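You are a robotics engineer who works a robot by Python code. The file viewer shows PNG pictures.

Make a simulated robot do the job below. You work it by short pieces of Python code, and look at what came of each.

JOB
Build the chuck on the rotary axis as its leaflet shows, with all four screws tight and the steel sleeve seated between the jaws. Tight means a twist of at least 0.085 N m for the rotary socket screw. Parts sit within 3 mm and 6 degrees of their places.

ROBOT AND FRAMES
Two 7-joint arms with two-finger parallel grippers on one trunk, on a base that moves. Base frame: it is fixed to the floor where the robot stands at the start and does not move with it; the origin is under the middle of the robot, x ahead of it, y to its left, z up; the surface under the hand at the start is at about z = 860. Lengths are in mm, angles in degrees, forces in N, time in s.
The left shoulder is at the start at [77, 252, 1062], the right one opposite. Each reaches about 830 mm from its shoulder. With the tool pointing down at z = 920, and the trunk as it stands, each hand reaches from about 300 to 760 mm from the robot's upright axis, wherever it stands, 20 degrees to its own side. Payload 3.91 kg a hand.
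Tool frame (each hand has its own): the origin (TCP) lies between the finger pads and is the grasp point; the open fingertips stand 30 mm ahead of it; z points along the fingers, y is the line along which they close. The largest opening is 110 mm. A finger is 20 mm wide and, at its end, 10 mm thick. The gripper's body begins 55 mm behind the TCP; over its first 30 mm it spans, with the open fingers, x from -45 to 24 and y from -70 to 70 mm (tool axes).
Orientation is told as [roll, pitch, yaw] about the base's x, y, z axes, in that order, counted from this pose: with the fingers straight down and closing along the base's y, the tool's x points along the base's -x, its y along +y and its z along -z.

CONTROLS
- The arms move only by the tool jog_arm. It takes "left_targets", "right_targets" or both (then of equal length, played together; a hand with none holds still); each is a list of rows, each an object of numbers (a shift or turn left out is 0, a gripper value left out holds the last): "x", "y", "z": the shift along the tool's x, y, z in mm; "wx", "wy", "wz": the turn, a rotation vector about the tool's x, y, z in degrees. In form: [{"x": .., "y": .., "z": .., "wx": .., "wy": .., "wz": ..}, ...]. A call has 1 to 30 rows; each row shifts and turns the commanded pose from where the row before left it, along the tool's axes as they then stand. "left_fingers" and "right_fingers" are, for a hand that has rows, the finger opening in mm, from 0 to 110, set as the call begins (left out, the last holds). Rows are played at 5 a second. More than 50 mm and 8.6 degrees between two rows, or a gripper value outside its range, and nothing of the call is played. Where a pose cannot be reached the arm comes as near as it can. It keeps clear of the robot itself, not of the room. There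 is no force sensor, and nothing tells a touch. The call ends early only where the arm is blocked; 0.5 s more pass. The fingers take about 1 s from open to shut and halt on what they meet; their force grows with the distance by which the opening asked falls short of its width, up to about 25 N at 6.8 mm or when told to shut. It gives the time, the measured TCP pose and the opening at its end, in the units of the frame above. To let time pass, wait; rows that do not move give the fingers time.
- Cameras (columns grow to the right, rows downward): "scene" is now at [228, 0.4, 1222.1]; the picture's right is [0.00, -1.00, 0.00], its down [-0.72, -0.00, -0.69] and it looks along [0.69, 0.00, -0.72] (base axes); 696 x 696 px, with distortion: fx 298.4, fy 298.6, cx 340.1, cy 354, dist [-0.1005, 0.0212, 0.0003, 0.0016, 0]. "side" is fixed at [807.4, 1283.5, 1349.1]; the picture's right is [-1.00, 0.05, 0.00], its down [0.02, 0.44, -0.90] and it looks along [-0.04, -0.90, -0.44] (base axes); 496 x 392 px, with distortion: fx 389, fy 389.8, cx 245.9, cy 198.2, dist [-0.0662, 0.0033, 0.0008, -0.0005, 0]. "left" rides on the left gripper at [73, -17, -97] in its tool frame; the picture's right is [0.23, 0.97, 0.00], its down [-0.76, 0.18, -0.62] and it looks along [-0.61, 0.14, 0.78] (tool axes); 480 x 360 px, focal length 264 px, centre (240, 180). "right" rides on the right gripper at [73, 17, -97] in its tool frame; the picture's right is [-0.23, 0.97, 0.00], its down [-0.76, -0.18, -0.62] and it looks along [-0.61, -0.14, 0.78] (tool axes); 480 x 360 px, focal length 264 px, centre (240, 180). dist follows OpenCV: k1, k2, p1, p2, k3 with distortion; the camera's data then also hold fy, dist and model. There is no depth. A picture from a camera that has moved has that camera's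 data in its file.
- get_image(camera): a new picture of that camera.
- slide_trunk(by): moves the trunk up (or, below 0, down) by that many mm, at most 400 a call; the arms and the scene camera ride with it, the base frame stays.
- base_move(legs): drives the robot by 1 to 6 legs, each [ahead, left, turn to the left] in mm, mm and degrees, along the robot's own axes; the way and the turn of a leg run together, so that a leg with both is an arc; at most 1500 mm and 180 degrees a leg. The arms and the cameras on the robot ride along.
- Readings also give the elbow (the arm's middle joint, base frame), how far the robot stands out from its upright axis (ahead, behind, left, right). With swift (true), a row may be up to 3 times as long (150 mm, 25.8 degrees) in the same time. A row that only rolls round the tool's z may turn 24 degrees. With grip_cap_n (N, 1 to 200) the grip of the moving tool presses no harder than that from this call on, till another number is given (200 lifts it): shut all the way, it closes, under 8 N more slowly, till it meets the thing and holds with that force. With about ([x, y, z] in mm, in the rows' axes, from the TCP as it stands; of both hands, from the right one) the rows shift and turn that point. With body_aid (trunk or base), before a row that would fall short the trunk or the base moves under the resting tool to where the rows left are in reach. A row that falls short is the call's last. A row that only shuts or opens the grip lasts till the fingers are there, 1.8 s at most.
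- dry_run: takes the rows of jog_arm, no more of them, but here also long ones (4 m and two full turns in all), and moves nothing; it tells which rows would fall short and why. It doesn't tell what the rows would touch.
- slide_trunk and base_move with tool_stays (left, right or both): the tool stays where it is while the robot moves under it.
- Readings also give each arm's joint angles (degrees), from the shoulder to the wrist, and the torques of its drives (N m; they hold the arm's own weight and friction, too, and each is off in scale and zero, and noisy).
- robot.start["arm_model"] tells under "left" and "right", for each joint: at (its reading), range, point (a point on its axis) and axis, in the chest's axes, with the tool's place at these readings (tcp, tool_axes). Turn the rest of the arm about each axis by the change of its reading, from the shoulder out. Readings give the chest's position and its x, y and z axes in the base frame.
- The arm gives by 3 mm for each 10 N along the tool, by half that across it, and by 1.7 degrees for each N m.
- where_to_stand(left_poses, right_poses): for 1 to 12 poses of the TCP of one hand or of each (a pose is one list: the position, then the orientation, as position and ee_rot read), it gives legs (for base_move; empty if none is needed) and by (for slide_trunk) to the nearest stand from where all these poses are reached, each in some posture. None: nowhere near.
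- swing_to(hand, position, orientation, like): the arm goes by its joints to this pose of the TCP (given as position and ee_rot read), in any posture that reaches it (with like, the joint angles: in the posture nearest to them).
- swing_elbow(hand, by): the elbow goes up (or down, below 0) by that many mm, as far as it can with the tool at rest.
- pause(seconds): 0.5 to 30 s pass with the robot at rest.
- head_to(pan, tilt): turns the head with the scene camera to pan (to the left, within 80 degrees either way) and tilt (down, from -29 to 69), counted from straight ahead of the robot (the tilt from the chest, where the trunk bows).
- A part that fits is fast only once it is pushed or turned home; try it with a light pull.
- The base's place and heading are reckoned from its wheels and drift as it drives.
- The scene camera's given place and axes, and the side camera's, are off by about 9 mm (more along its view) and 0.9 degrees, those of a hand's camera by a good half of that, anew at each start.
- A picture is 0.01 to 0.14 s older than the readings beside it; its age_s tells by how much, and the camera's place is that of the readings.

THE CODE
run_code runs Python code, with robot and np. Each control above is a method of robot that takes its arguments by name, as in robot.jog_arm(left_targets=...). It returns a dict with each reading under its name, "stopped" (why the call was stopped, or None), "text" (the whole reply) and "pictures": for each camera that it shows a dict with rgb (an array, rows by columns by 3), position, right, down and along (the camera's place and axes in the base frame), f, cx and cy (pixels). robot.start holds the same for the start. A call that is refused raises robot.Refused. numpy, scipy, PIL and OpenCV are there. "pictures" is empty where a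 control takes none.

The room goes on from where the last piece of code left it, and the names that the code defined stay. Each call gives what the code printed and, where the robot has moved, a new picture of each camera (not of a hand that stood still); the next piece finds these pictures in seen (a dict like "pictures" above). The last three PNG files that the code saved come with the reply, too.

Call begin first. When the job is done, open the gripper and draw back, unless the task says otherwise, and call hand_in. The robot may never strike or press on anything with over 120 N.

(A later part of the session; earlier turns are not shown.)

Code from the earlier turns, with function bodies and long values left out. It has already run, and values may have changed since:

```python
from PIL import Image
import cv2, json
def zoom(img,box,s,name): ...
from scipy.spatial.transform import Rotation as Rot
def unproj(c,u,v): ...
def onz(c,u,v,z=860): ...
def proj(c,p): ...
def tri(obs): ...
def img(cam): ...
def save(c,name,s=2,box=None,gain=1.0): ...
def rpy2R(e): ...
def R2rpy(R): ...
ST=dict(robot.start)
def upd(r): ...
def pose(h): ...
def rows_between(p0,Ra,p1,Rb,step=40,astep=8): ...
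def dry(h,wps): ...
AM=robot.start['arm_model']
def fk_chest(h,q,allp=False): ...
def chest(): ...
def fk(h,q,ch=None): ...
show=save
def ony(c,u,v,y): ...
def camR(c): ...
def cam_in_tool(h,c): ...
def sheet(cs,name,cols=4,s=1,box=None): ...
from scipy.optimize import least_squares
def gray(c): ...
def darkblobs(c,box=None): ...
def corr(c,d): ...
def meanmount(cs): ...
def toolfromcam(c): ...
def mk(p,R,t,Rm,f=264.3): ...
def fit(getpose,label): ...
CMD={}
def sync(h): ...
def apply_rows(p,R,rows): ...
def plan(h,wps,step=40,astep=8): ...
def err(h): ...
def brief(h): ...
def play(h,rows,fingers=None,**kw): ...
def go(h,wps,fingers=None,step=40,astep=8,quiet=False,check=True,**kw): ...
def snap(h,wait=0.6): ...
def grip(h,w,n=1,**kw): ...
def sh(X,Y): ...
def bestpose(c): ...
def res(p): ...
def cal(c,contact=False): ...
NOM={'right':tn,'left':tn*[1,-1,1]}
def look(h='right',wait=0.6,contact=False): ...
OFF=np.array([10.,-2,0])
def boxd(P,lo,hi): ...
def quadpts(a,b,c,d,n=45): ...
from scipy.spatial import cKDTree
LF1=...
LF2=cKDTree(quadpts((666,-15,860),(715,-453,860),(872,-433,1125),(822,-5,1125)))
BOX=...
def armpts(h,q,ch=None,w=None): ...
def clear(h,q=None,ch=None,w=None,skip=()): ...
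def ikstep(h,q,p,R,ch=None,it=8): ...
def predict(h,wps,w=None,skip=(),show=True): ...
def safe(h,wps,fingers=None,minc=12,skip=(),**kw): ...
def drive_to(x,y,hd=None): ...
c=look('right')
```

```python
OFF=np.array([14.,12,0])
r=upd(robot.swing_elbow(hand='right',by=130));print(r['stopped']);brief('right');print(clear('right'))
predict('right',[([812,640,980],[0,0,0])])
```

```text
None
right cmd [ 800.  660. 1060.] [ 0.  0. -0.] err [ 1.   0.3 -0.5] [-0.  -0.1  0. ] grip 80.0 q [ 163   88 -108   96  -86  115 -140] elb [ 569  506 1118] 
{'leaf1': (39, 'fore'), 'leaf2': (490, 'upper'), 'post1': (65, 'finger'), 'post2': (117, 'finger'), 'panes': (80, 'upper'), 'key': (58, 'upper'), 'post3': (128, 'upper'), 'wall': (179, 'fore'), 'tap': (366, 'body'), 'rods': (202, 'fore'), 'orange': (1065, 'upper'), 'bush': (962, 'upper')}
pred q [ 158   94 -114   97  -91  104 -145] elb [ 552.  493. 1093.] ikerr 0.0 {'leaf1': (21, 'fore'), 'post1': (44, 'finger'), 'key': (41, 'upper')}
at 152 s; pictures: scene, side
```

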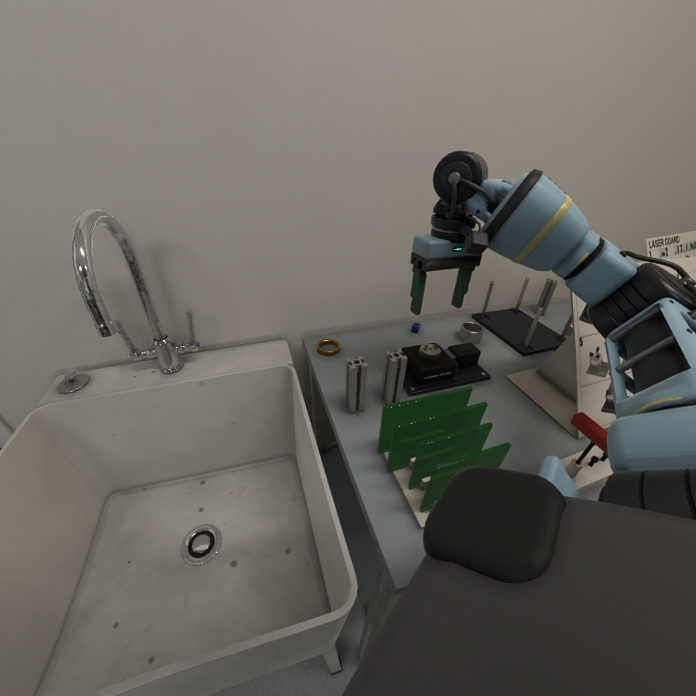

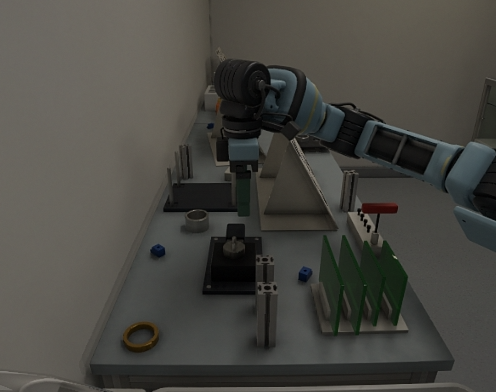

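```python
print([l for l in ST['text'].split('\n') if 'elbow' in l.lower()])
def postures(h,p,e,ez,ch=None,n=12,seed=0):
    R=rpy2R(e) if np.ndim(e)==1 else e;rg=np.array(AM[h]['range']);rs=np.random.RandomState(seed);out=[]
    def f(q):
        pp,RR,pts,_=fk(h,q,ch);return np.r_[pp-p,200*Rot.from_matrix(R@RR.T).as_rotvec(),0.05*(pts[3][2]-ez)]
    for i in range(n):
        s=least_squares(f,rs.uniform(rg[:,0]+5,rg[:,1]-5),bounds=(rg[:,0]+2,rg[:,1]-2),max_nfev=60)
        if np.linalg.norm(s.fun[:6])<1.5 and abs(s.fun[6])<1.5 and not any(np.abs(s.x-o).max()<8 for o in out): out.append(s.x)
    return out
for p in([812,640,980],[812,640,1060]):
  for ez in(1200,1280):
    for q in postures('right',np.array(p),[0,0,-45],ez):
        cl=clear('right',q);print(p,ez,q.round(),fk('right',q)[2][3].round(),cl['leaf1'],cl['key'])
```

```text
['left_elbow: [35.7, 1455.4, 1308.5]', 'right_elbow: [568.8, 506.5, 1117.5]']
[812, 640, 980] 1200 [  44.  109.  -20.   97.  -73.   83. -103.] [ 537.  502. 1200.] (52, 'fore') (103, 'upper')
[812, 640, 980] 1200 [ 44. 109. -20.  97. 107. -83.  77.] [ 537.  502. 1200.] (52, 'fore') (103, 'upper')
[812, 640, 980] 1200 [ 138.    1.   95.   97. -107.  -83.  -20.] [ 658.  906. 1200.] (133, 'body') (166, 'upper')
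[812, 640, 980] 1280 [  29.  125.  -24.   97.  -55.   66. -112.] [ 538.  549. 1280.] (92, 'fore') (140, 'upper')
[812, 640, 980] 1280 [ 29. 125. -24.  97. 125. -66.  68.] [ 538.  549. 1280.] (92, 'fore') (140, 'upper')
[812, 640, 980] 1280 [ 155.    5.  111.   97. -125.  -66.  -12.] [ 634.  867. 1280.] (133, 'body') (166, 'upper')
[812, 640, 1060] 1200 [  43.  107.   -5.   92.  -73.   98. -103.] [ 540.  504. 1200.] (70, 'fore') (103, 'upper')
[812, 640, 1060] 1200 [ 137.    2.   81.   92. -107.  -98.  -20.] [ 659.  904. 1200.] (122, 'body') (166, 'upper')
[812, 640, 1060] 1200 [ 43. 107.  -5.  92. 107. -98.  77.] [ 539.  504. 1200.] (70, 'fore') (103, 'upper')
[812, 640, 1060] 1280 [  36.  124.  -16.   92.  -56.   81. -111.] [ 522.  537. 1280.] (117, 'fore') (139, 'upper')
[812, 640, 1060] 1280 [ 154.    1.   98.   92. -124.  -81.  -13.] [ 627.  885. 1280.] (122, 'body') (166, 'upper')
[812, 640, 1060] 1280 [ 36. 124. -16.  92. 124. -81.  69.] [ 522.  537. 1280.] (117, 'fore') (139, 'upper')
at 152 s; pictures: none, as the robot has not moved
```

```python
safe('right',[([770,760,1130],[0,0,0])])
qs=postures('right',np.array([770,760,1130]),[0,0,-30],1290)
for q in qs: print(q.round())
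qt=[q for q in qs if q[1]>90 and q[4]<0][0]
q0=np.array(ST['right_joint angles'])
for s in np.linspace(0,1,9):
    q=q0+(qt-q0)*s;cl=clear('right',q);k=min(cl,key=lambda k:cl[k][0]);print(fk('right',q)[0].round(),fk('right',q)[2][3].round(),k,cl[k])
```

```text
NOT MOVED: right hand would fall short: row 1, 3 (row 1: joint 1, 6 at its end (1 is at the shoulder); short by 21.0 mm and 0.0 degrees; another posture of the arm reaches the last pose; with body_aid the robot looks for a place from which the rows are in reach)
Traceback (most recent call last):
  File "code37", line 2, in <module>
    safe('right',[([770,760,1130],[0,0,0])])
    ~~~~^^^^^^^^^^^^^^^^^^^^^^^^^^^^^^^^^^^^
  File "code32", line 59, in safe
    r=go(h,wps,fingers,**kw)
  File "code25", line 35, in go
    print('NOT MOVED:',t); raise RuntimeError('reach')
                           ^^^^^^^^^^^^^^^^^^^^^^^^^^^
RuntimeError: reach
at 152 s; pictures: scene, side
```

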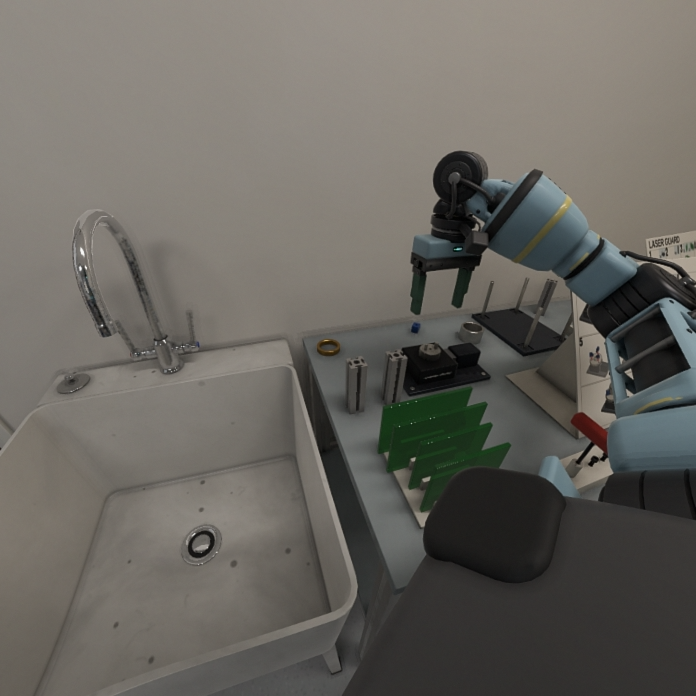

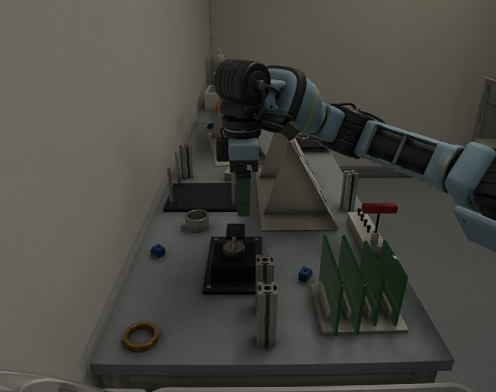

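```python
safe('right',[([770,760,1080],[0,0,0]),([750,820,1110],[0,0,0])])
qs=postures('right',np.array([750,820,1150]),[0,0,-20],1300)
for q in qs: print(q.round())
qt=[q for q in qs if q[0]<100 and q[4]<0 and q[2]<50][0]
q0=np.array(ST['right_joint angles'])
for s in np.linspace(0,1,9):
    q=q0+(qt-q0)*s;cl=clear('right',q);k=min(cl,key=lambda k:cl[k][0]);print(fk('right',q)[0].round(),fk('right',q)[2][3].round(),k,cl[k])
```

```text
right cmd [ 750.  820. 1110.] [ 0.  0. -0.] err [-0.8 -0.1  1.3] [-0.2 -0.2 -0. ] grip 80.0 q [ 156   71  -97  106  -71  113 -111] elb [ 625  568 1172] 
[  21.  128.   25.  100.  -51.   94. -106.]
[ 21. 128.  25. 100. 129. -94.  74.]
[ 749.  819. 1112.] [ 622.  570. 1172.] leaf1 (68, 'upper')
[ 751.  799. 1080.] [ 611.  546. 1131.] leaf1 (42, 'upper')
[ 750.  766. 1061.] [ 586.  519. 1109.] leaf1 (35, 'upper')
[ 747.  728. 1057.] [ 553.  495. 1110.] leaf1 (43, 'fore')
[ 743.  695. 1070.] [ 524.  480. 1134.] leaf1 (55, 'fore')
[ 742.  682. 1096.] [ 506.  479. 1176.] leaf1 (83, 'fore')
[ 744.  697. 1128.] [ 504.  497. 1225.] key (112, 'upper')
[ 750.  745. 1150.] [ 521.  533. 1270.] panes (126, 'upper')
[ 750.  820. 1150.] [ 554.  585. 1300.] panes (126, 'upper')
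at 153 s; pictures: scene, right, side
```

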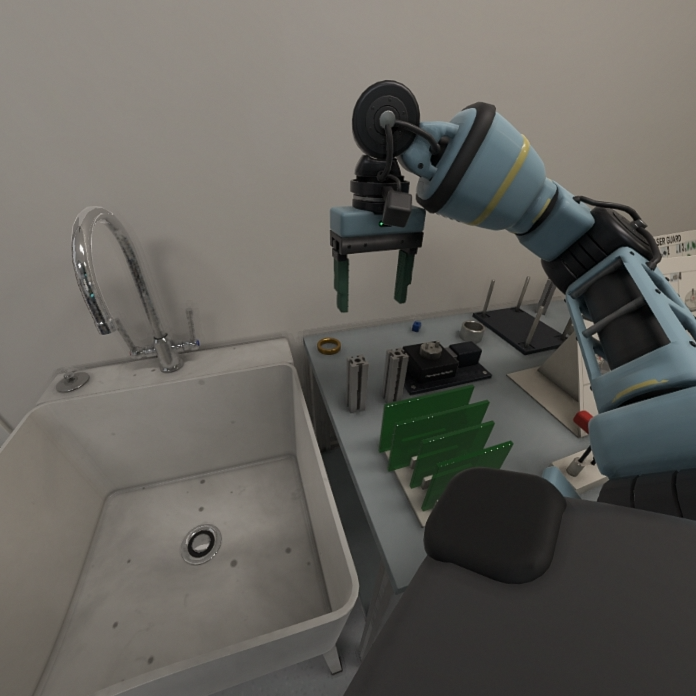

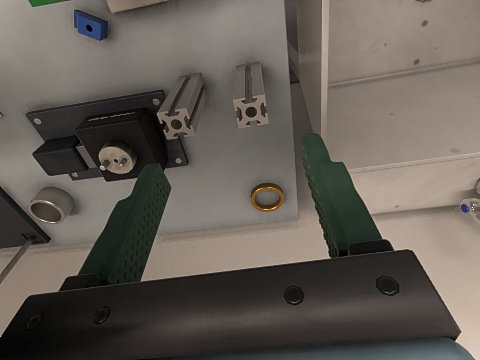

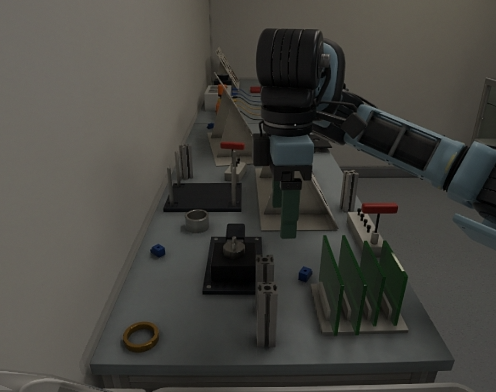

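```python
r=upd(robot.slide_trunk(by=140));sync('right');sync('left');brief('right')
tgt=np.array([720,800,1290.])
qs=postures('right',tgt,[0,0,-20],1440)
for q in qs: print(q.round())
qt=[q for q in qs if q[0]<100 and q[4]<0 and q[2]<70][0]
q0=np.array(ST['right_joint angles']);ok=True
for s in np.linspace(0,1,9):
    q=q0+(qt-q0)*s;cl=clear('right',q);k=min(cl,key=lambda k:cl[k][0]);print(fk('right',q)[0].round(),fk('right',q)[2][3].round(),k,cl[k]); ok&=cl[k][0]>70
if ok:
    r=upd(robot.swing_to(hand='right',position=tgt.tolist(),orientation=[0,0,-20],like=qt.tolist()));print(r['stopped']);sync('right');brief('right')
```

```text
right cmd [ 750.9  820.9 1248.9] [0.  0.2 0.2] err [0. 0. 0.] [0. 0. 0.] grip 80.0 q [ 117   64  -80   95  -80  115 -115] elb [ 607  581 1305] 
[  -6.  126.   31.   98.  -55.   94. -105.]
[ -6. 126.  31.  98. 125. -94.  75.]
[ 750.  821. 1250.] [ 607.  583. 1305.] leaf1 (163, 'upper')
[ 750.  785. 1213.] [ 590.  548. 1266.] leaf1 (126, 'upper')
[ 745.  740. 1193.] [ 560.  512. 1247.] leaf1 (122, 'fore')
[ 738.  694. 1191.] [ 527.  482. 1253.] leaf1 (133, 'fore')
[ 731.  661. 1208.] [ 499.  464. 1280.] leaf1 (146, 'body')
[ 726.  650. 1238.] [ 482.  461. 1322.] leaf1 (154, 'finger')
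[ 726.  670. 1271.] [ 481.  477. 1370.] leaf1 (187, 'finger')
[ 727.  722. 1292.] [ 497.  512. 1412.] leaf1 (240, 'finger')
[ 720.  800. 1290.] [ 526.  563. 1440.] wall (256, 'body')
None
right cmd [ 718.8  799.  1291.1] [  0.1   0.2 -20.2] err [0. 0. 0.] [0. 0. 0.] grip 80.0 q [  -6  126   30   98  -54   94 -105] elb [ 526  562 1442]
at 161 s; pictures: scene, right, left, side
```

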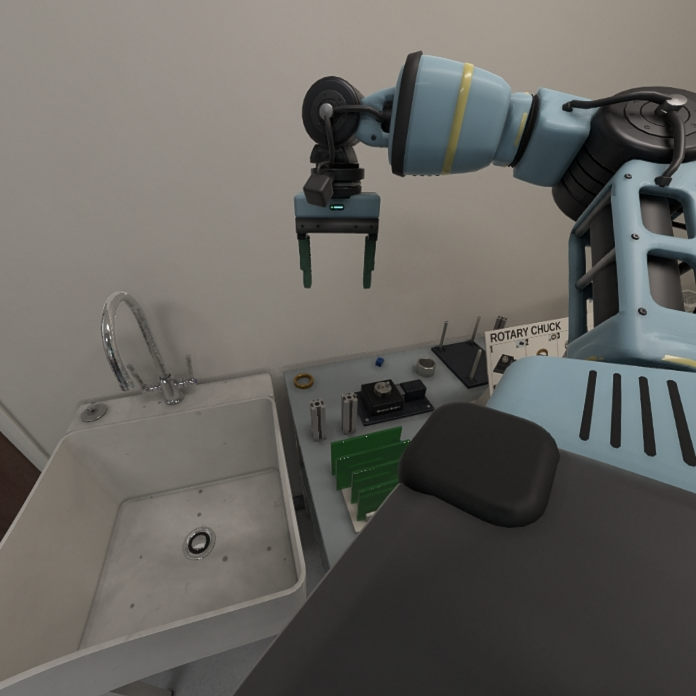

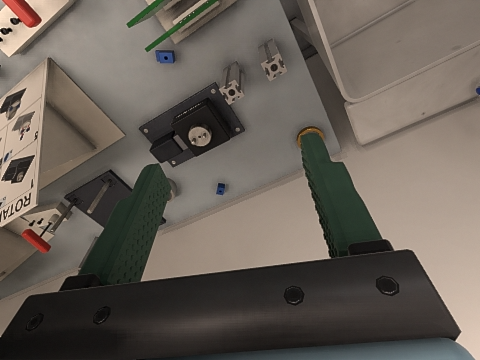

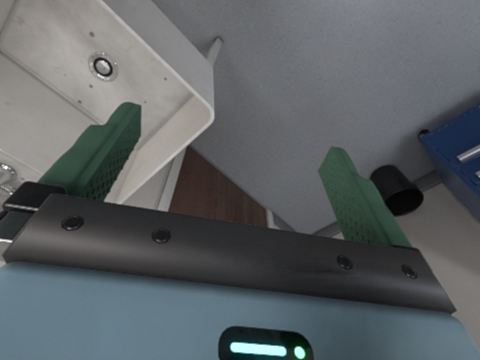

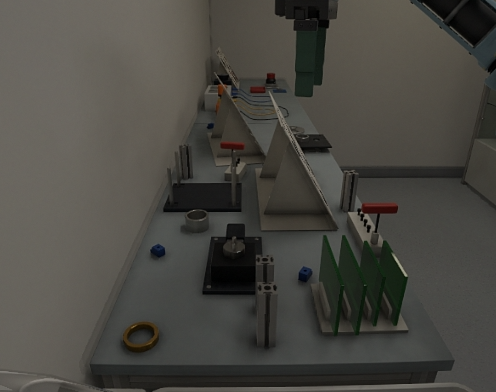

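```python
r=upd(robot.slide_trunk(by=-140));upd(robot.pause(seconds=1));sync('right');sync('left');brief('right');print(ST['chest position'])
safe('right',[([790,660,1080],[0,0,-20])])
safe('right',[([815,642,990],[0,0,0])])
SV=[look()]
for p,e in [([815,642,990],[0,0,-60]),([815,642,990],[0,0,-120]),([815,642,990],[0,0,-180]),([815,642,1020],[0,0,-90]),([790,642,985],[0,-25,0])]:
    safe('right',[(p,e)]);SV.append(look())
sheet(SV,'a.png',3,2.2,(110,20,350,230))
```

```text
right cmd [ 718.9  800.1 1150.2] [ -0.2   0.2 -20.2] err [0. 0. 0.] [0. 0. 0.] grip 80.0 q [ 24 119  29 107 -55 101 -99] elb [ 552  552 1269] 
[223.5, 979.8, 1108.3]
right cmd [ 790.  660. 1080.] [  0.   0. -20.] err [1.2 0.2 0.6] [-0.3 -0.1  0.4] grip 80.0 q [  45  108   -3   97  -71  100 -124] elb [ 533  504 1205] 
right cmd [815. 642. 990.] [ 0.  0. -0.] err [ 3.8  1.8 -1.2] [ 0.1 -0.4  0.2] grip 80.0 q [  50  101  -17   96  -79   92 -146] elb [ 546  499 1159] 
right cmd [815. 642. 990.] [  0.   0. -60.] err [2.1 0.7 0.3] [ 0.1 -0.3  0. ] grip 80.0 q [ 46 104 -16  96 -76  89 -87] elb [ 542  499 1181] 
right cmd [815. 642. 990.] [   0.    0. -120.] err [2.2 0.6 0.2] [ 0.2 -0.4 -0.1] grip 80.0 q [ 42 108 -16  96 -72  85 -28] elb [ 543  506 1195] 
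right cmd [815. 642. 990.] [  0.   0. 180.] err [ 2.   0.5 -0.1] [ 0.  -0.4  0. ] grip 80.0 q [ 37 114 -18  96 -66  78  29] elb [ 540  517 1230] 
right cmd [ 815.  642. 1020.] [  0.   0. -90.] err [1.9 2.6 0.2] [ 0.2 -0.2  0.2] grip 80.0 q [ 42 108 -11  94 -73  91 -58] elb [ 543  504 1192] 
right cmd [790. 642. 985.] [  0. -25.   0.] err [ 2.4  0.7 -0.4] [ 0.  -0.1  0.3] grip 80.0 q [  69  120  -47  120  -90   57 -134] elb [ 459  478 1223] 
  near now {'panes': (33, 'cam')}
at 182 s; pictures: scene, right, left, side, a.png
```

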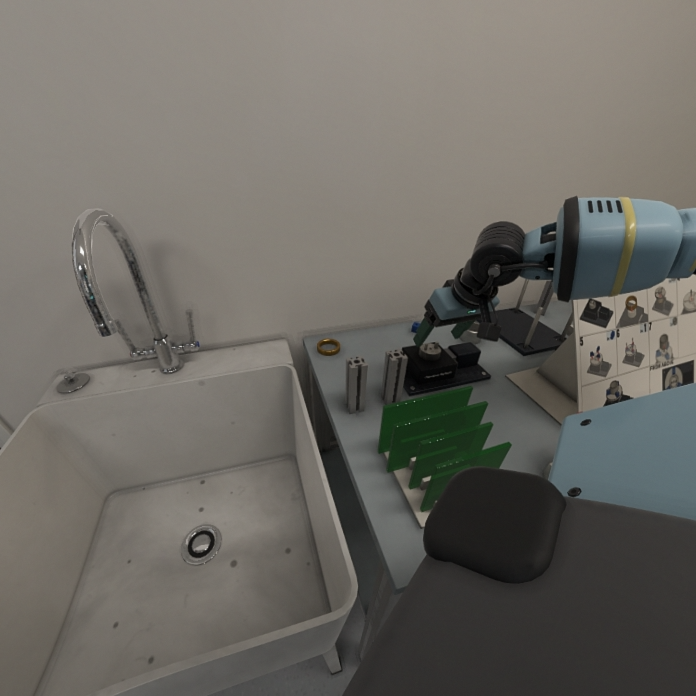

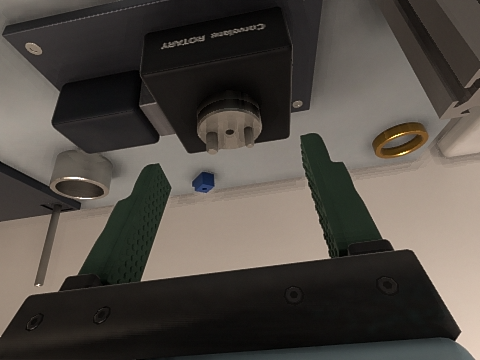

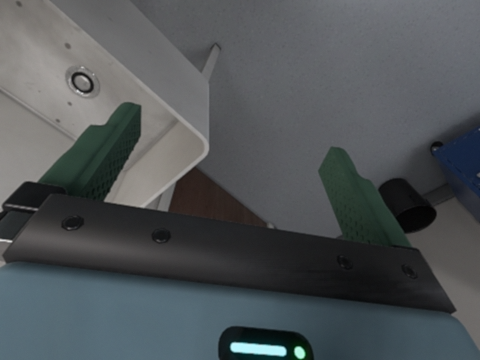

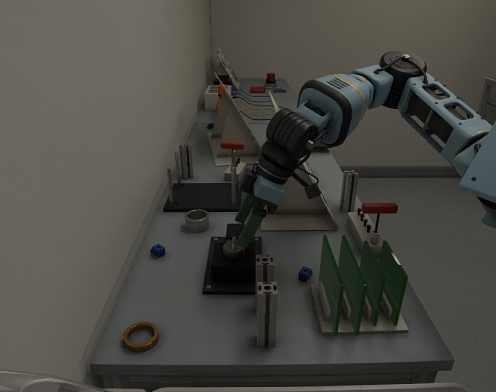

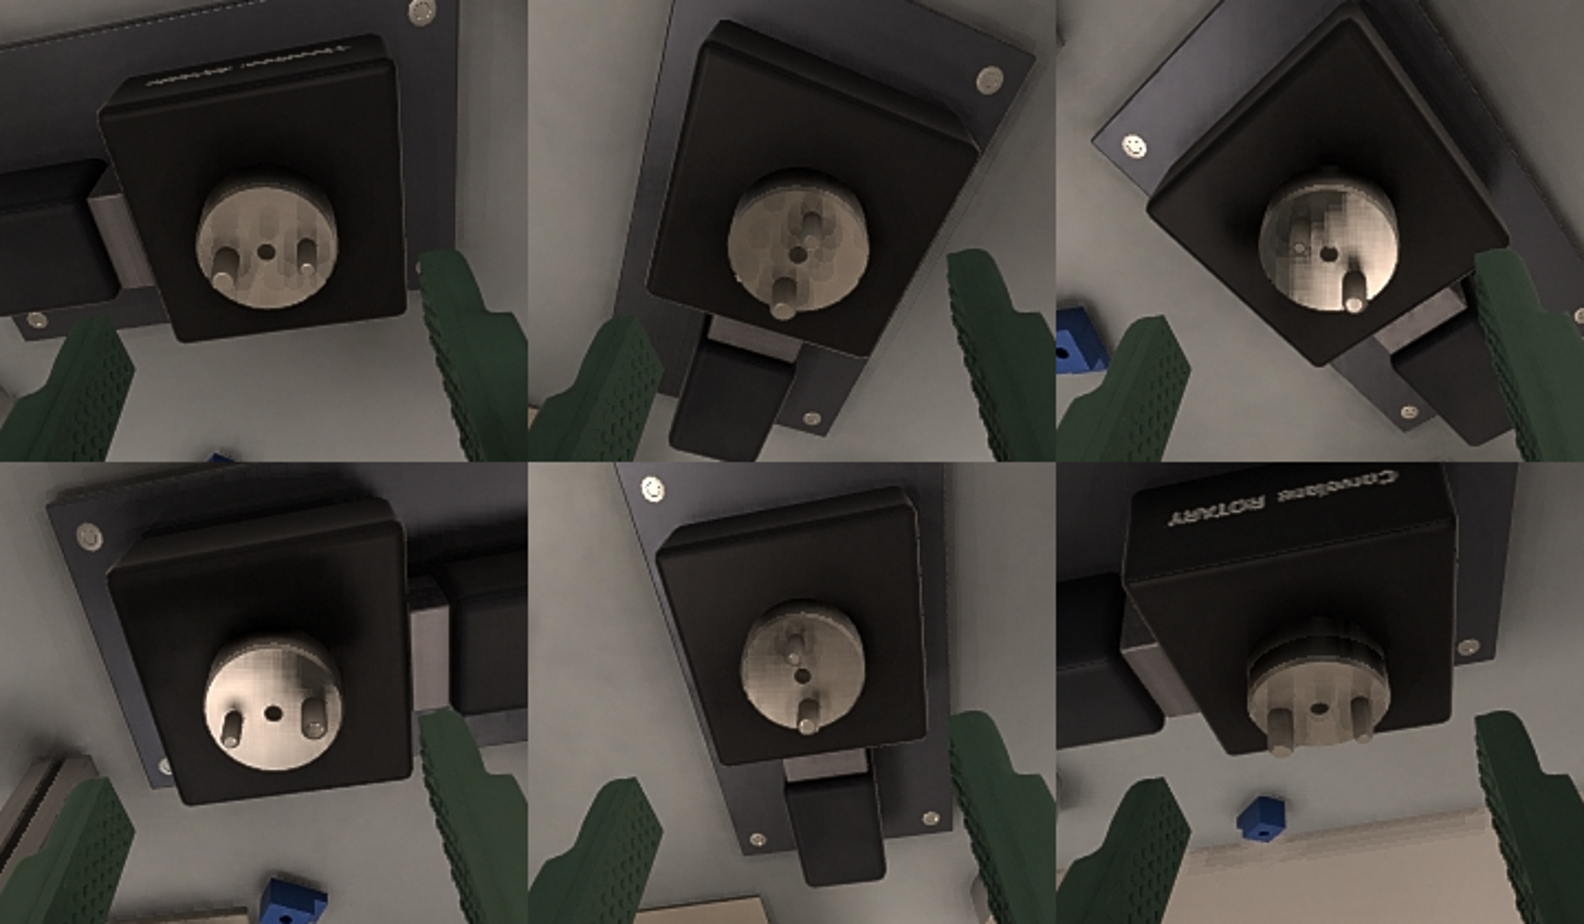

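```python
def rebias(h,views):
    raws=[v['raw'] for v in views]
    b=np.mean([(c['tp']+c['position']-c['tR']@NOM[h])/2-c['cp'] for c in raws],0)
    Rb=Rot.from_matrix([c['cR'].T@c['tR'] for c in raws]).mean().as_matrix()
    Rw=Rot.from_matrix([c['tR']@c['cR'].T for c in raws]).mean().as_matrix()
    print('bias',b,np.degrees(Rot.from_matrix(Rw).as_rotvec()),np.degrees(Rot.from_matrix(Rb).as_rotvec()))
    CMD[h]=(CMD[h][0]+b,Rw@CMD[h][1])
    for v in views:
        v['raw']['cp']=v['raw']['cp']+b;v['raw']['cR']=Rw@v['raw']['cR'];v.update(cal(v['raw']))
rebias('right',SV)
def s2(X,Y): return (110+(X%528)/2.2-.5,20+(Y%462)/2.2-.5)
def blob(c,u,v,r=7,dark=True):
    g=gray(c);u0,v0=int(round(u)),int(round(v));ys,xs=np.mgrid[v0-r:v0+r+1,u0-r:u0+r+1];w=g[ys,xs]
    if not dark: w=-w
    for _ in range(3):
        dd=np.hypot(xs-u,ys-v);lo=np.percentile(w[dd<r*0.35],50);hi=np.percentile(w[(dd>r*0.8)&(dd<=r)],25)
        wt=np.clip((hi-0.25*(hi-lo)-w)/(0.5*(hi-lo)),0,1)*(dd<r*0.9)
        u,v=(xs*wt).sum()/wt.sum(),(ys*wt).sum()/wt.sum()
    return u,v
np.set_printoptions(precision=2,suppress=True)
hole=[(266,252),(798,254),(1328,254),(273,713),(802,676),(1320,708)]
H0=tri([(c,*blob(c,*s2(*h))) for c,h in zip(SV,hole)]);print('hole',H0)
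big=[(222,281),(783,309),(1354,305),(315,730),(808,725),(1281,747)];sm=[(308,268),(812,242),(1300,247),(231,740),(794,657),(1363,735)]
PB=tri([(c,*s2(*h)) for c,h in zip(SV,big)]);print('big',PB)
PS=tri([(c,*s2(*h)) for c,h in zip(SV,sm)]);print('small',PS)
cs={'FL':[(0,422,10),(1,989,79)],'BL':[(2,1133,146),(3,90,536),(4,652,488),(5,1468,647)],'BR':[(0,37,320),(4,757,840)],'FR':[(1,812,418),(2,1409,411),(4,931,818)]}
CS={}
for k,l in cs.items():
    t=tri([(SV[i],*blob(SV[i],*s2(a,b),r=9,dark=False)) for i,a,b in l]);CS[k]=t[0];print(k,t)
def circ(cen,r,n=90,ax=None):
    a=np.linspace(0,2*np.pi,n);return np.array(cen)+r*np.c_[np.cos(a),np.sin(a),0*a]
def overlay(c,curves,box,s=6,gain=1.3):
    a=np.clip(255*(c['rgb']/255.)**(1/gain),0,255).astype(np.uint8)
    im=np.array(Image.fromarray(a).crop(box).resize((int((box[2]-box[0])*s),int((box[3]-box[1])*s)),Image.BICUBIC))
    for cv,col in curves:
        pts=np.array([(proj(c,p)-box[:2]+.5)*s-.5 for p in np.atleast_2d(cv)])
        if len(pts)==1: cv2.drawMarker(im,tuple(np.round(pts[0]).astype(int)),col,cv2.MARKER_CROSS,12,1)
        else: cv2.polylines(im,[np.round(pts*16).astype(np.int32)],False,col,1,cv2.LINE_AA,4)
    return im
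G=(0,255,0);Rd=(255,0,0);Y=(255,255,0);Cy=(0,255,255)
h=H0[0]
cur=[(circ(h,20),G),(circ(h-[0,0,14],20),Y),(circ(PB[0],3.5),Rd),(circ(PS[0],2.5),Rd),(circ(h,2.5),G)]
sheet([overlay(SV[i],cur,np.array([180,85,280,175])) for i in (0,2,3,5)],'a.png',2)
```

```text
bias [2.4 1.  0. ] [ 0.1 -0.3  0.1] [-0.1  0.  -0.1]
hole (array([817.74, 641.94, 925.77]), [array([ 0.1, -0. ]), array([0.1, 0.1]), array([0.1, 0.2]), array([ 0.2, -0. ]), array([0.1, 0.4]), array([ 0.8, -0.4])])
big (array([816.77, 629.28, 938.42]), [array([ 0.3, -1. ]), array([-0.3,  0.1]), array([ 0.2, -0.4]), array([ 0.3, -0.4]), array([-0. ,  0.6]), array([0.7, 0.6])])
small (array([818.53, 654.27, 938.35]), [array([-0.6, -0.2]), array([-0.3, -0.6]), array([-0.1, -0.3]), array([ 0.2, -0.1]), array([0.5, 0.7]), array([1. , 0.2])])
FL (array([ 786.37,  701.05, 1002.3 ]), [array([ 61.9, 107.7]), array([-141.1,   11.7])])
BL (array([821.47, 695.9 , 919.45]), [array([ 31.3, -17.5]), array([10.5, 85.9]), array([54.7,  6.7]), array([11.7,  6. ])])
BR (array([795.19, 600.67, 972.57]), [array([12.4, -8.2]), array([2.7, 9.5])])
FR (array([836.06, 628.16, 992.95]), [array([17. , 16.2]), array([ 7.1, -7.6]), array([-26.5,  -3.9])])
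at 182 s; pictures: a.png
```

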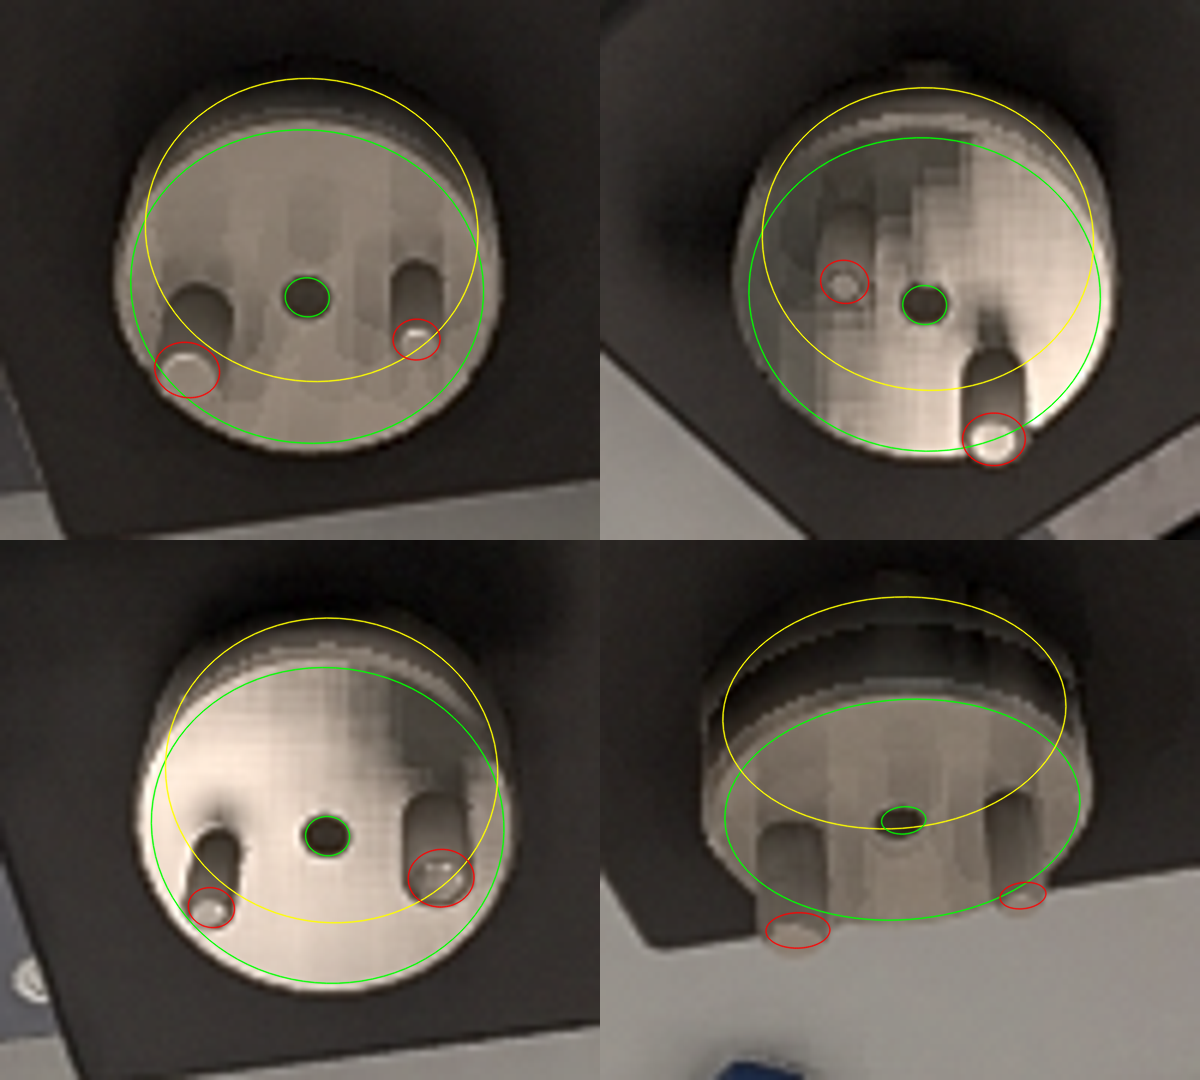

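```python
pts=[(0,422,10),(1,989,79),(2,1133,146),(3,90,536),(4,652,488),(5,1468,647),(0,37,320),(4,757,840),(1,812,418),(2,1409,411),(4,931,818)]
grp={}
for i,a,b in pts:
    uv=blob(SV[i],*s2(a,b),r=9,dark=False);p=onz(SV[i],*uv,869);k=('B' if p[0]>818 else 'F')+('L' if p[1]>620 else 'R');grp.setdefault(k,[]).append((SV[i],*uv));print(i,k,p)
CS={}
for k,l in grp.items():
    if len(l)>1: t=tri(l);CS[k]=t[0];print(k,t)
SPIN=H0[0].copy();PINANG=np.degrees(np.arctan2(*(PB[0]-PS[0])[[1,0]]));print(PINANG)
safe('right',[([800,660,1060],[0,-15,0])])
safe('right',[([900,810,1040],[0,-15,0])])
RV=[look()];show(RV[0],'a.png',3,gain=1.2)
```

```text
0 FL [773.51 702.97 869.  ]
1 BL [869.65 696.45 869.  ]
2 FL [773.4  702.83 869.  ]
3 BL [869.07 697.53 869.  ]
4 FL [772.76 702.82 869.  ]
5 BL [872.62 696.04 869.  ]
0 BR [858.95 519.98 869.  ]
4 FR [761.29 525.68 869.  ]
1 BR [858.48 514.67 869.  ]
2 FR [761.89 526.36 869.  ]
4 BR [858.3  515.69 869.  ]
FL (array([773.31, 702.87, 869.48]), [array([-0.1, -0.2]), array([-0.3,  0.2]), array([ 0.5, -0.1])])
BL (array([869.27, 696.33, 871.53]), [array([0.2, 0.9]), array([0.4, 0.2]), array([ 0.7, -0.4])])
BR (array([857.15, 521.3 , 874.23]), [array([-1.5,  1.4]), array([ 0.5, -0.8]), array([-0.8, -0.6])])
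FR (array([760.69, 524.41, 867.02]), [array([-0. , -0.2]), array([0.1, 0.2])])
-94.04142246491517
right cmd [ 800.  660. 1060.] [  0. -15.   0.] err [1.5 0.1 0.5] [0.2 0.3 0.1] grip 80.0 q [  60  113  -22  108  -77   82 -141] elb [ 497  488 1214] 
right cmd [ 900.  810. 1040.] [ -0. -15.   0.] err [-0.7  1.   0.5] [ 0.1  0.3 -0.1] grip 80.0 q [   0  127   22   88  -68   68 -134] elb [ 609  619 1266]
at 185 s; pictures: scene, right, side, a.png
```

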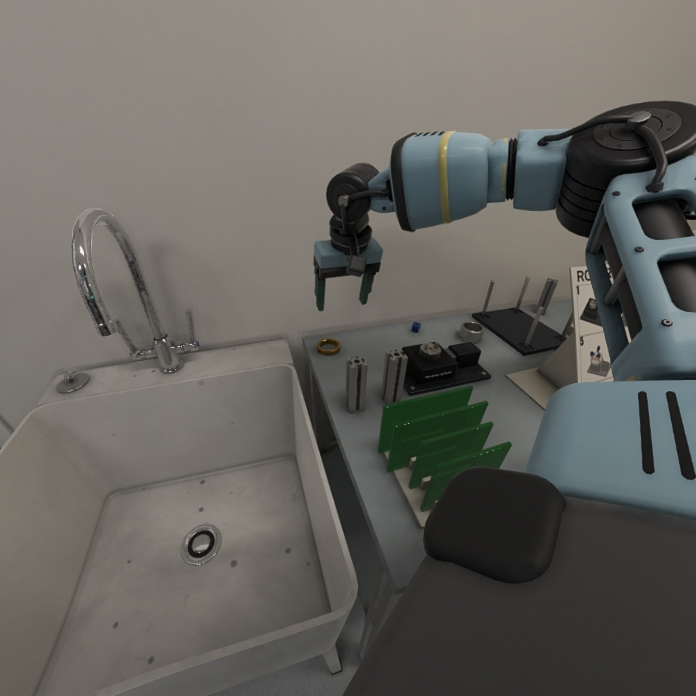

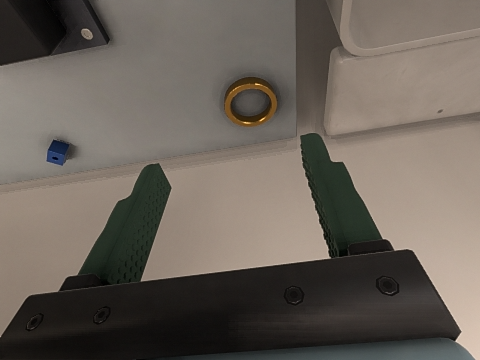

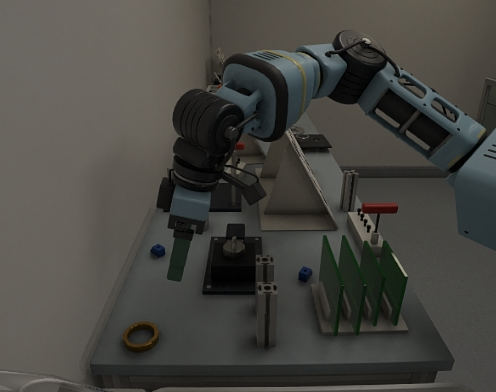

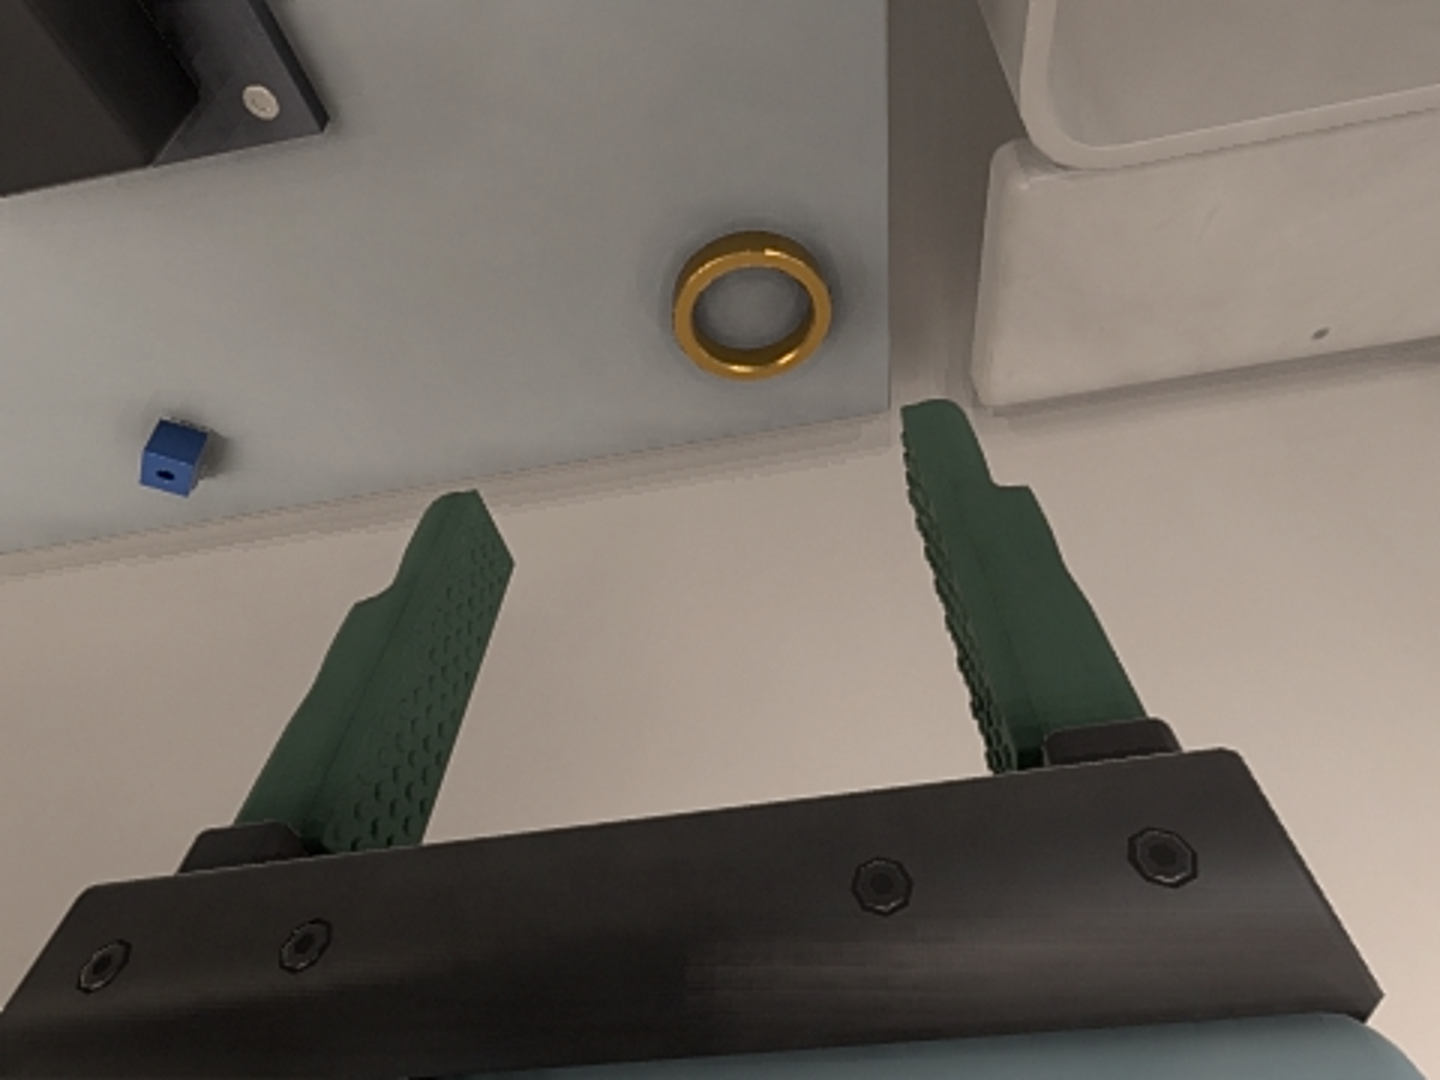

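```python
c=RV[0];print(onz(c,296,137,860),onz(c,0,185,860),onz(c,251,104,872))
predict('right',[([950,817,960],[0,-10,0]),([972,817,893],[0,-10,0])])
dry('right',[([950,817,960],[0,-10,0]),([972,817,893],[0,-10,0])])
safe('right',[([950,817,960],[0,-10,0])]);RV.append(look())
safe('right',[([940,800,960],[0,-10,-35])]);RV.append(look())
safe('right',[([962,817,930],[0,-10,0])]);RV.append(look())
sheet(RV[1:],'a.png',3,2.5,(130,20,340,210))
```

```text
[1051.22  866.41  860.  ] [1030.41  423.45  860.  ] [975.16 819.66 872.  ]
pred q [ -32  133   29   65  -59   58 -146] elb [ 679.  690. 1187.] ikerr 0.0 {'post2': (55, 'cam'), 'wall': (36, 'body')}
every row is in reach
right cmd [950. 817. 960.] [ -0. -10.   0.] err [ 1.   0.4 -1.1] [-0.2 -0.1 -0. ] grip 80.0 q [ -20  132   27   72  -61   64 -143] elb [ 659  668 1225] 
right cmd [940. 800. 960.] [ -0. -10. -35.] err [ 0.5 -0.3  0. ] [-0.  -0.2 -0.1] grip 80.0 q [ -17  135   19   74  -59   65 -108] elb [ 655  678 1240] 
right cmd [962. 817. 930.] [  0. -10.  -0.] err [-0.4 -1.1  0.1] [0.1 0.1 0.1] grip 80.0 q [ -25  132   28   68  -60   61 -145] elb [ 671  678 1207]
at 191 s; pictures: scene, right, side, a.png
```

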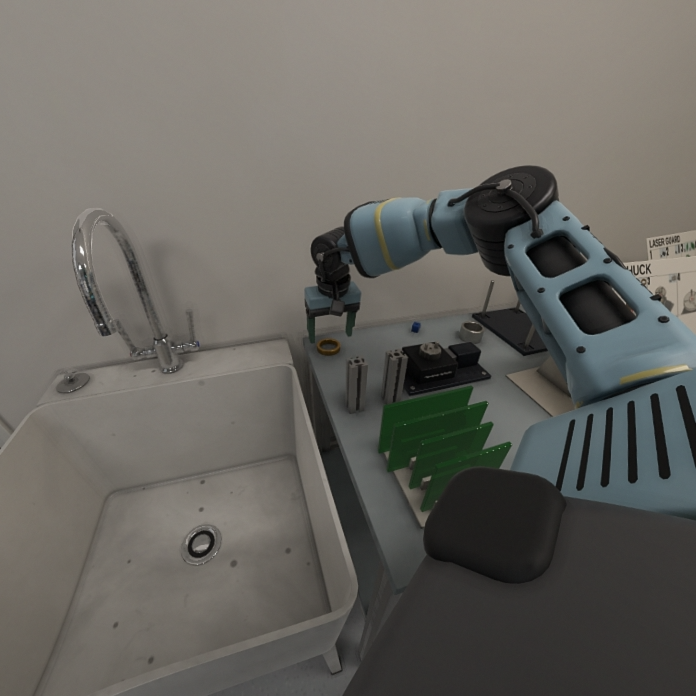

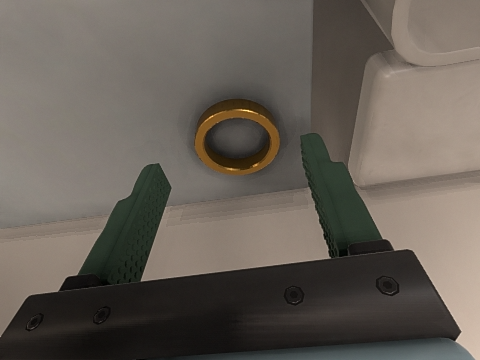

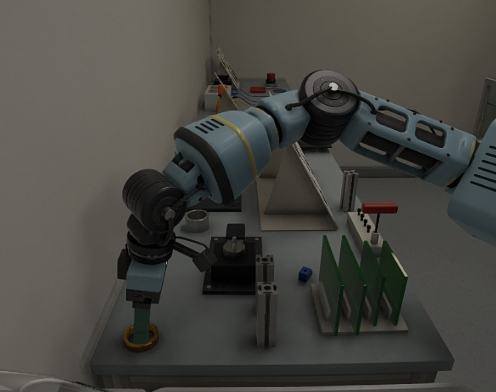

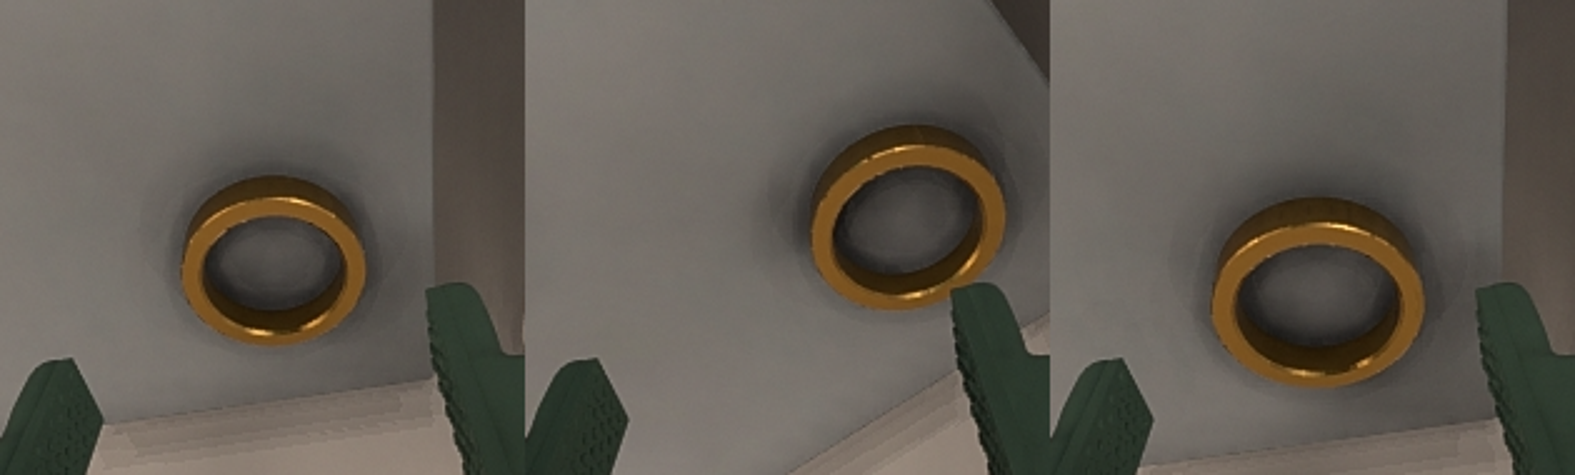

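```python
from skimage import measure
```

```text
Traceback (most recent call last):
  File "code44", line 2, in <module>
    from skimage import measure
ModuleNotFoundError: No module named 'skimage'
at 191 s; pictures: none, as the robot has not moved
```

```python
def contours(val,lev,box,up=4,minlen=30):
    sub=val[box[1]:box[3],box[0]:box[2]].astype(np.float32)
    big=cv2.resize(sub,None,fx=up,fy=up,interpolation=cv2.INTER_CUBIC)
    cs,hi=cv2.findContours((big>lev).astype(np.uint8),cv2.RETR_LIST,cv2.CHAIN_APPROX_NONE)
    cs=sorted([c[:,0,:].astype(float) for c in cs if len(c)>minlen*up],key=lambda c:-len(c))
    return [((c+.5)/up-.5+box[:2])[::up*2] for c in cs]
def rays(c,uv):
    uv=np.atleast_2d(uv);d=((uv[:,:1]-c['cx'])/c['f'])*c['right']+((uv[:,1:]-c['cy'])/c['f'])*c['down']+c['along'];return d
def hitz(c,uv,z):
    d=rays(c,uv);return c['position']+d*((z-c['position'][2])/d[:,2:3])
def segd(a,b,cen):
    a=a[:,:2]-cen;b=b[:,:2]-cen;t=np.clip(-(a*(b-a)).sum(1)/((b-a)**2).sum(1),0,1)[:,None];return np.linalg.norm(a+t*(b-a),axis=1)
def brass(c):
    a=c['rgb'].astype(float);return (a[...,0]-a[...,2])/(a[...,0]+10)
dat=[]
for c in RV:
    u,v=proj(c,[975,819,866]);box=np.array([u-60,v-55,u+60,v+55]).astype(int)
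    cs=contours(brass(c),0.42,box);print([len(x) for x in cs]);dat.append((c,cs[0],cs[1]))
def res(p):
    r=[]
    for c,o,i in dat:
        r.append(segd(hitz(c,o,p[2]),hitz(c,o,p[3]),p[:2])-p[4])
        r.append(np.maximum(*[np.linalg.norm(hitz(c,i,z)[:,:2]-p[:2],axis=1) for z in p[2:4]])-p[5])
    return np.concatenate(r)
s=least_squares(res,[975,819,860,872,29,22],loss='soft_l1',f_scale=0.3);print(s.x,np.median(np.abs(s.fun)));RING=s.x
```

```text
[74, 48]
[103, 70]
[111, 73]
[120, 76]
[977.77 818.27 862.48 873.51  28.5   22.53] 0.26245431747139847
at 191 s; pictures: none, as the robot has not moved
```

```python
safe('right',[([973.1,818.3,915],[0,-10,0])],fingers=76)
safe('right',[([973.1,818.3,895],[0,-10,0])],step=8)
c=look();ring_pre=c
cur=[(circ([*RING[:2],RING[3]],RING[4]),G),(circ([*RING[:2],RING[3]],RING[5]),G),(circ([*RING[:2],RING[2]],RING[4]),Y)]
save(overlay(c,cur,np.array([120,80,360,240]),5),'a.png',1)
```

```text
right cmd [973.1 818.3 915. ] [  0. -10.   0.] err [ 0.9 -1.  -0. ] [0.1 0.3 0. ] grip 76.0 q [ -30  134   29   64  -58   61 -147] elb [ 675  690 1196] 
  near now {'wall': (34, 'body')}
right cmd [973.1 818.3 895. ] [  0. -10.   0.] err [ 1.9 -0.1 -1.3] [0.1 0.3 0. ] grip 76.0 q [ -32  134   29   64  -58   58 -147] elb [ 680  692 1186] 
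  near now {'wall': (34, 'body')}
at 193 s; pictures: scene, right, side, a.png
```

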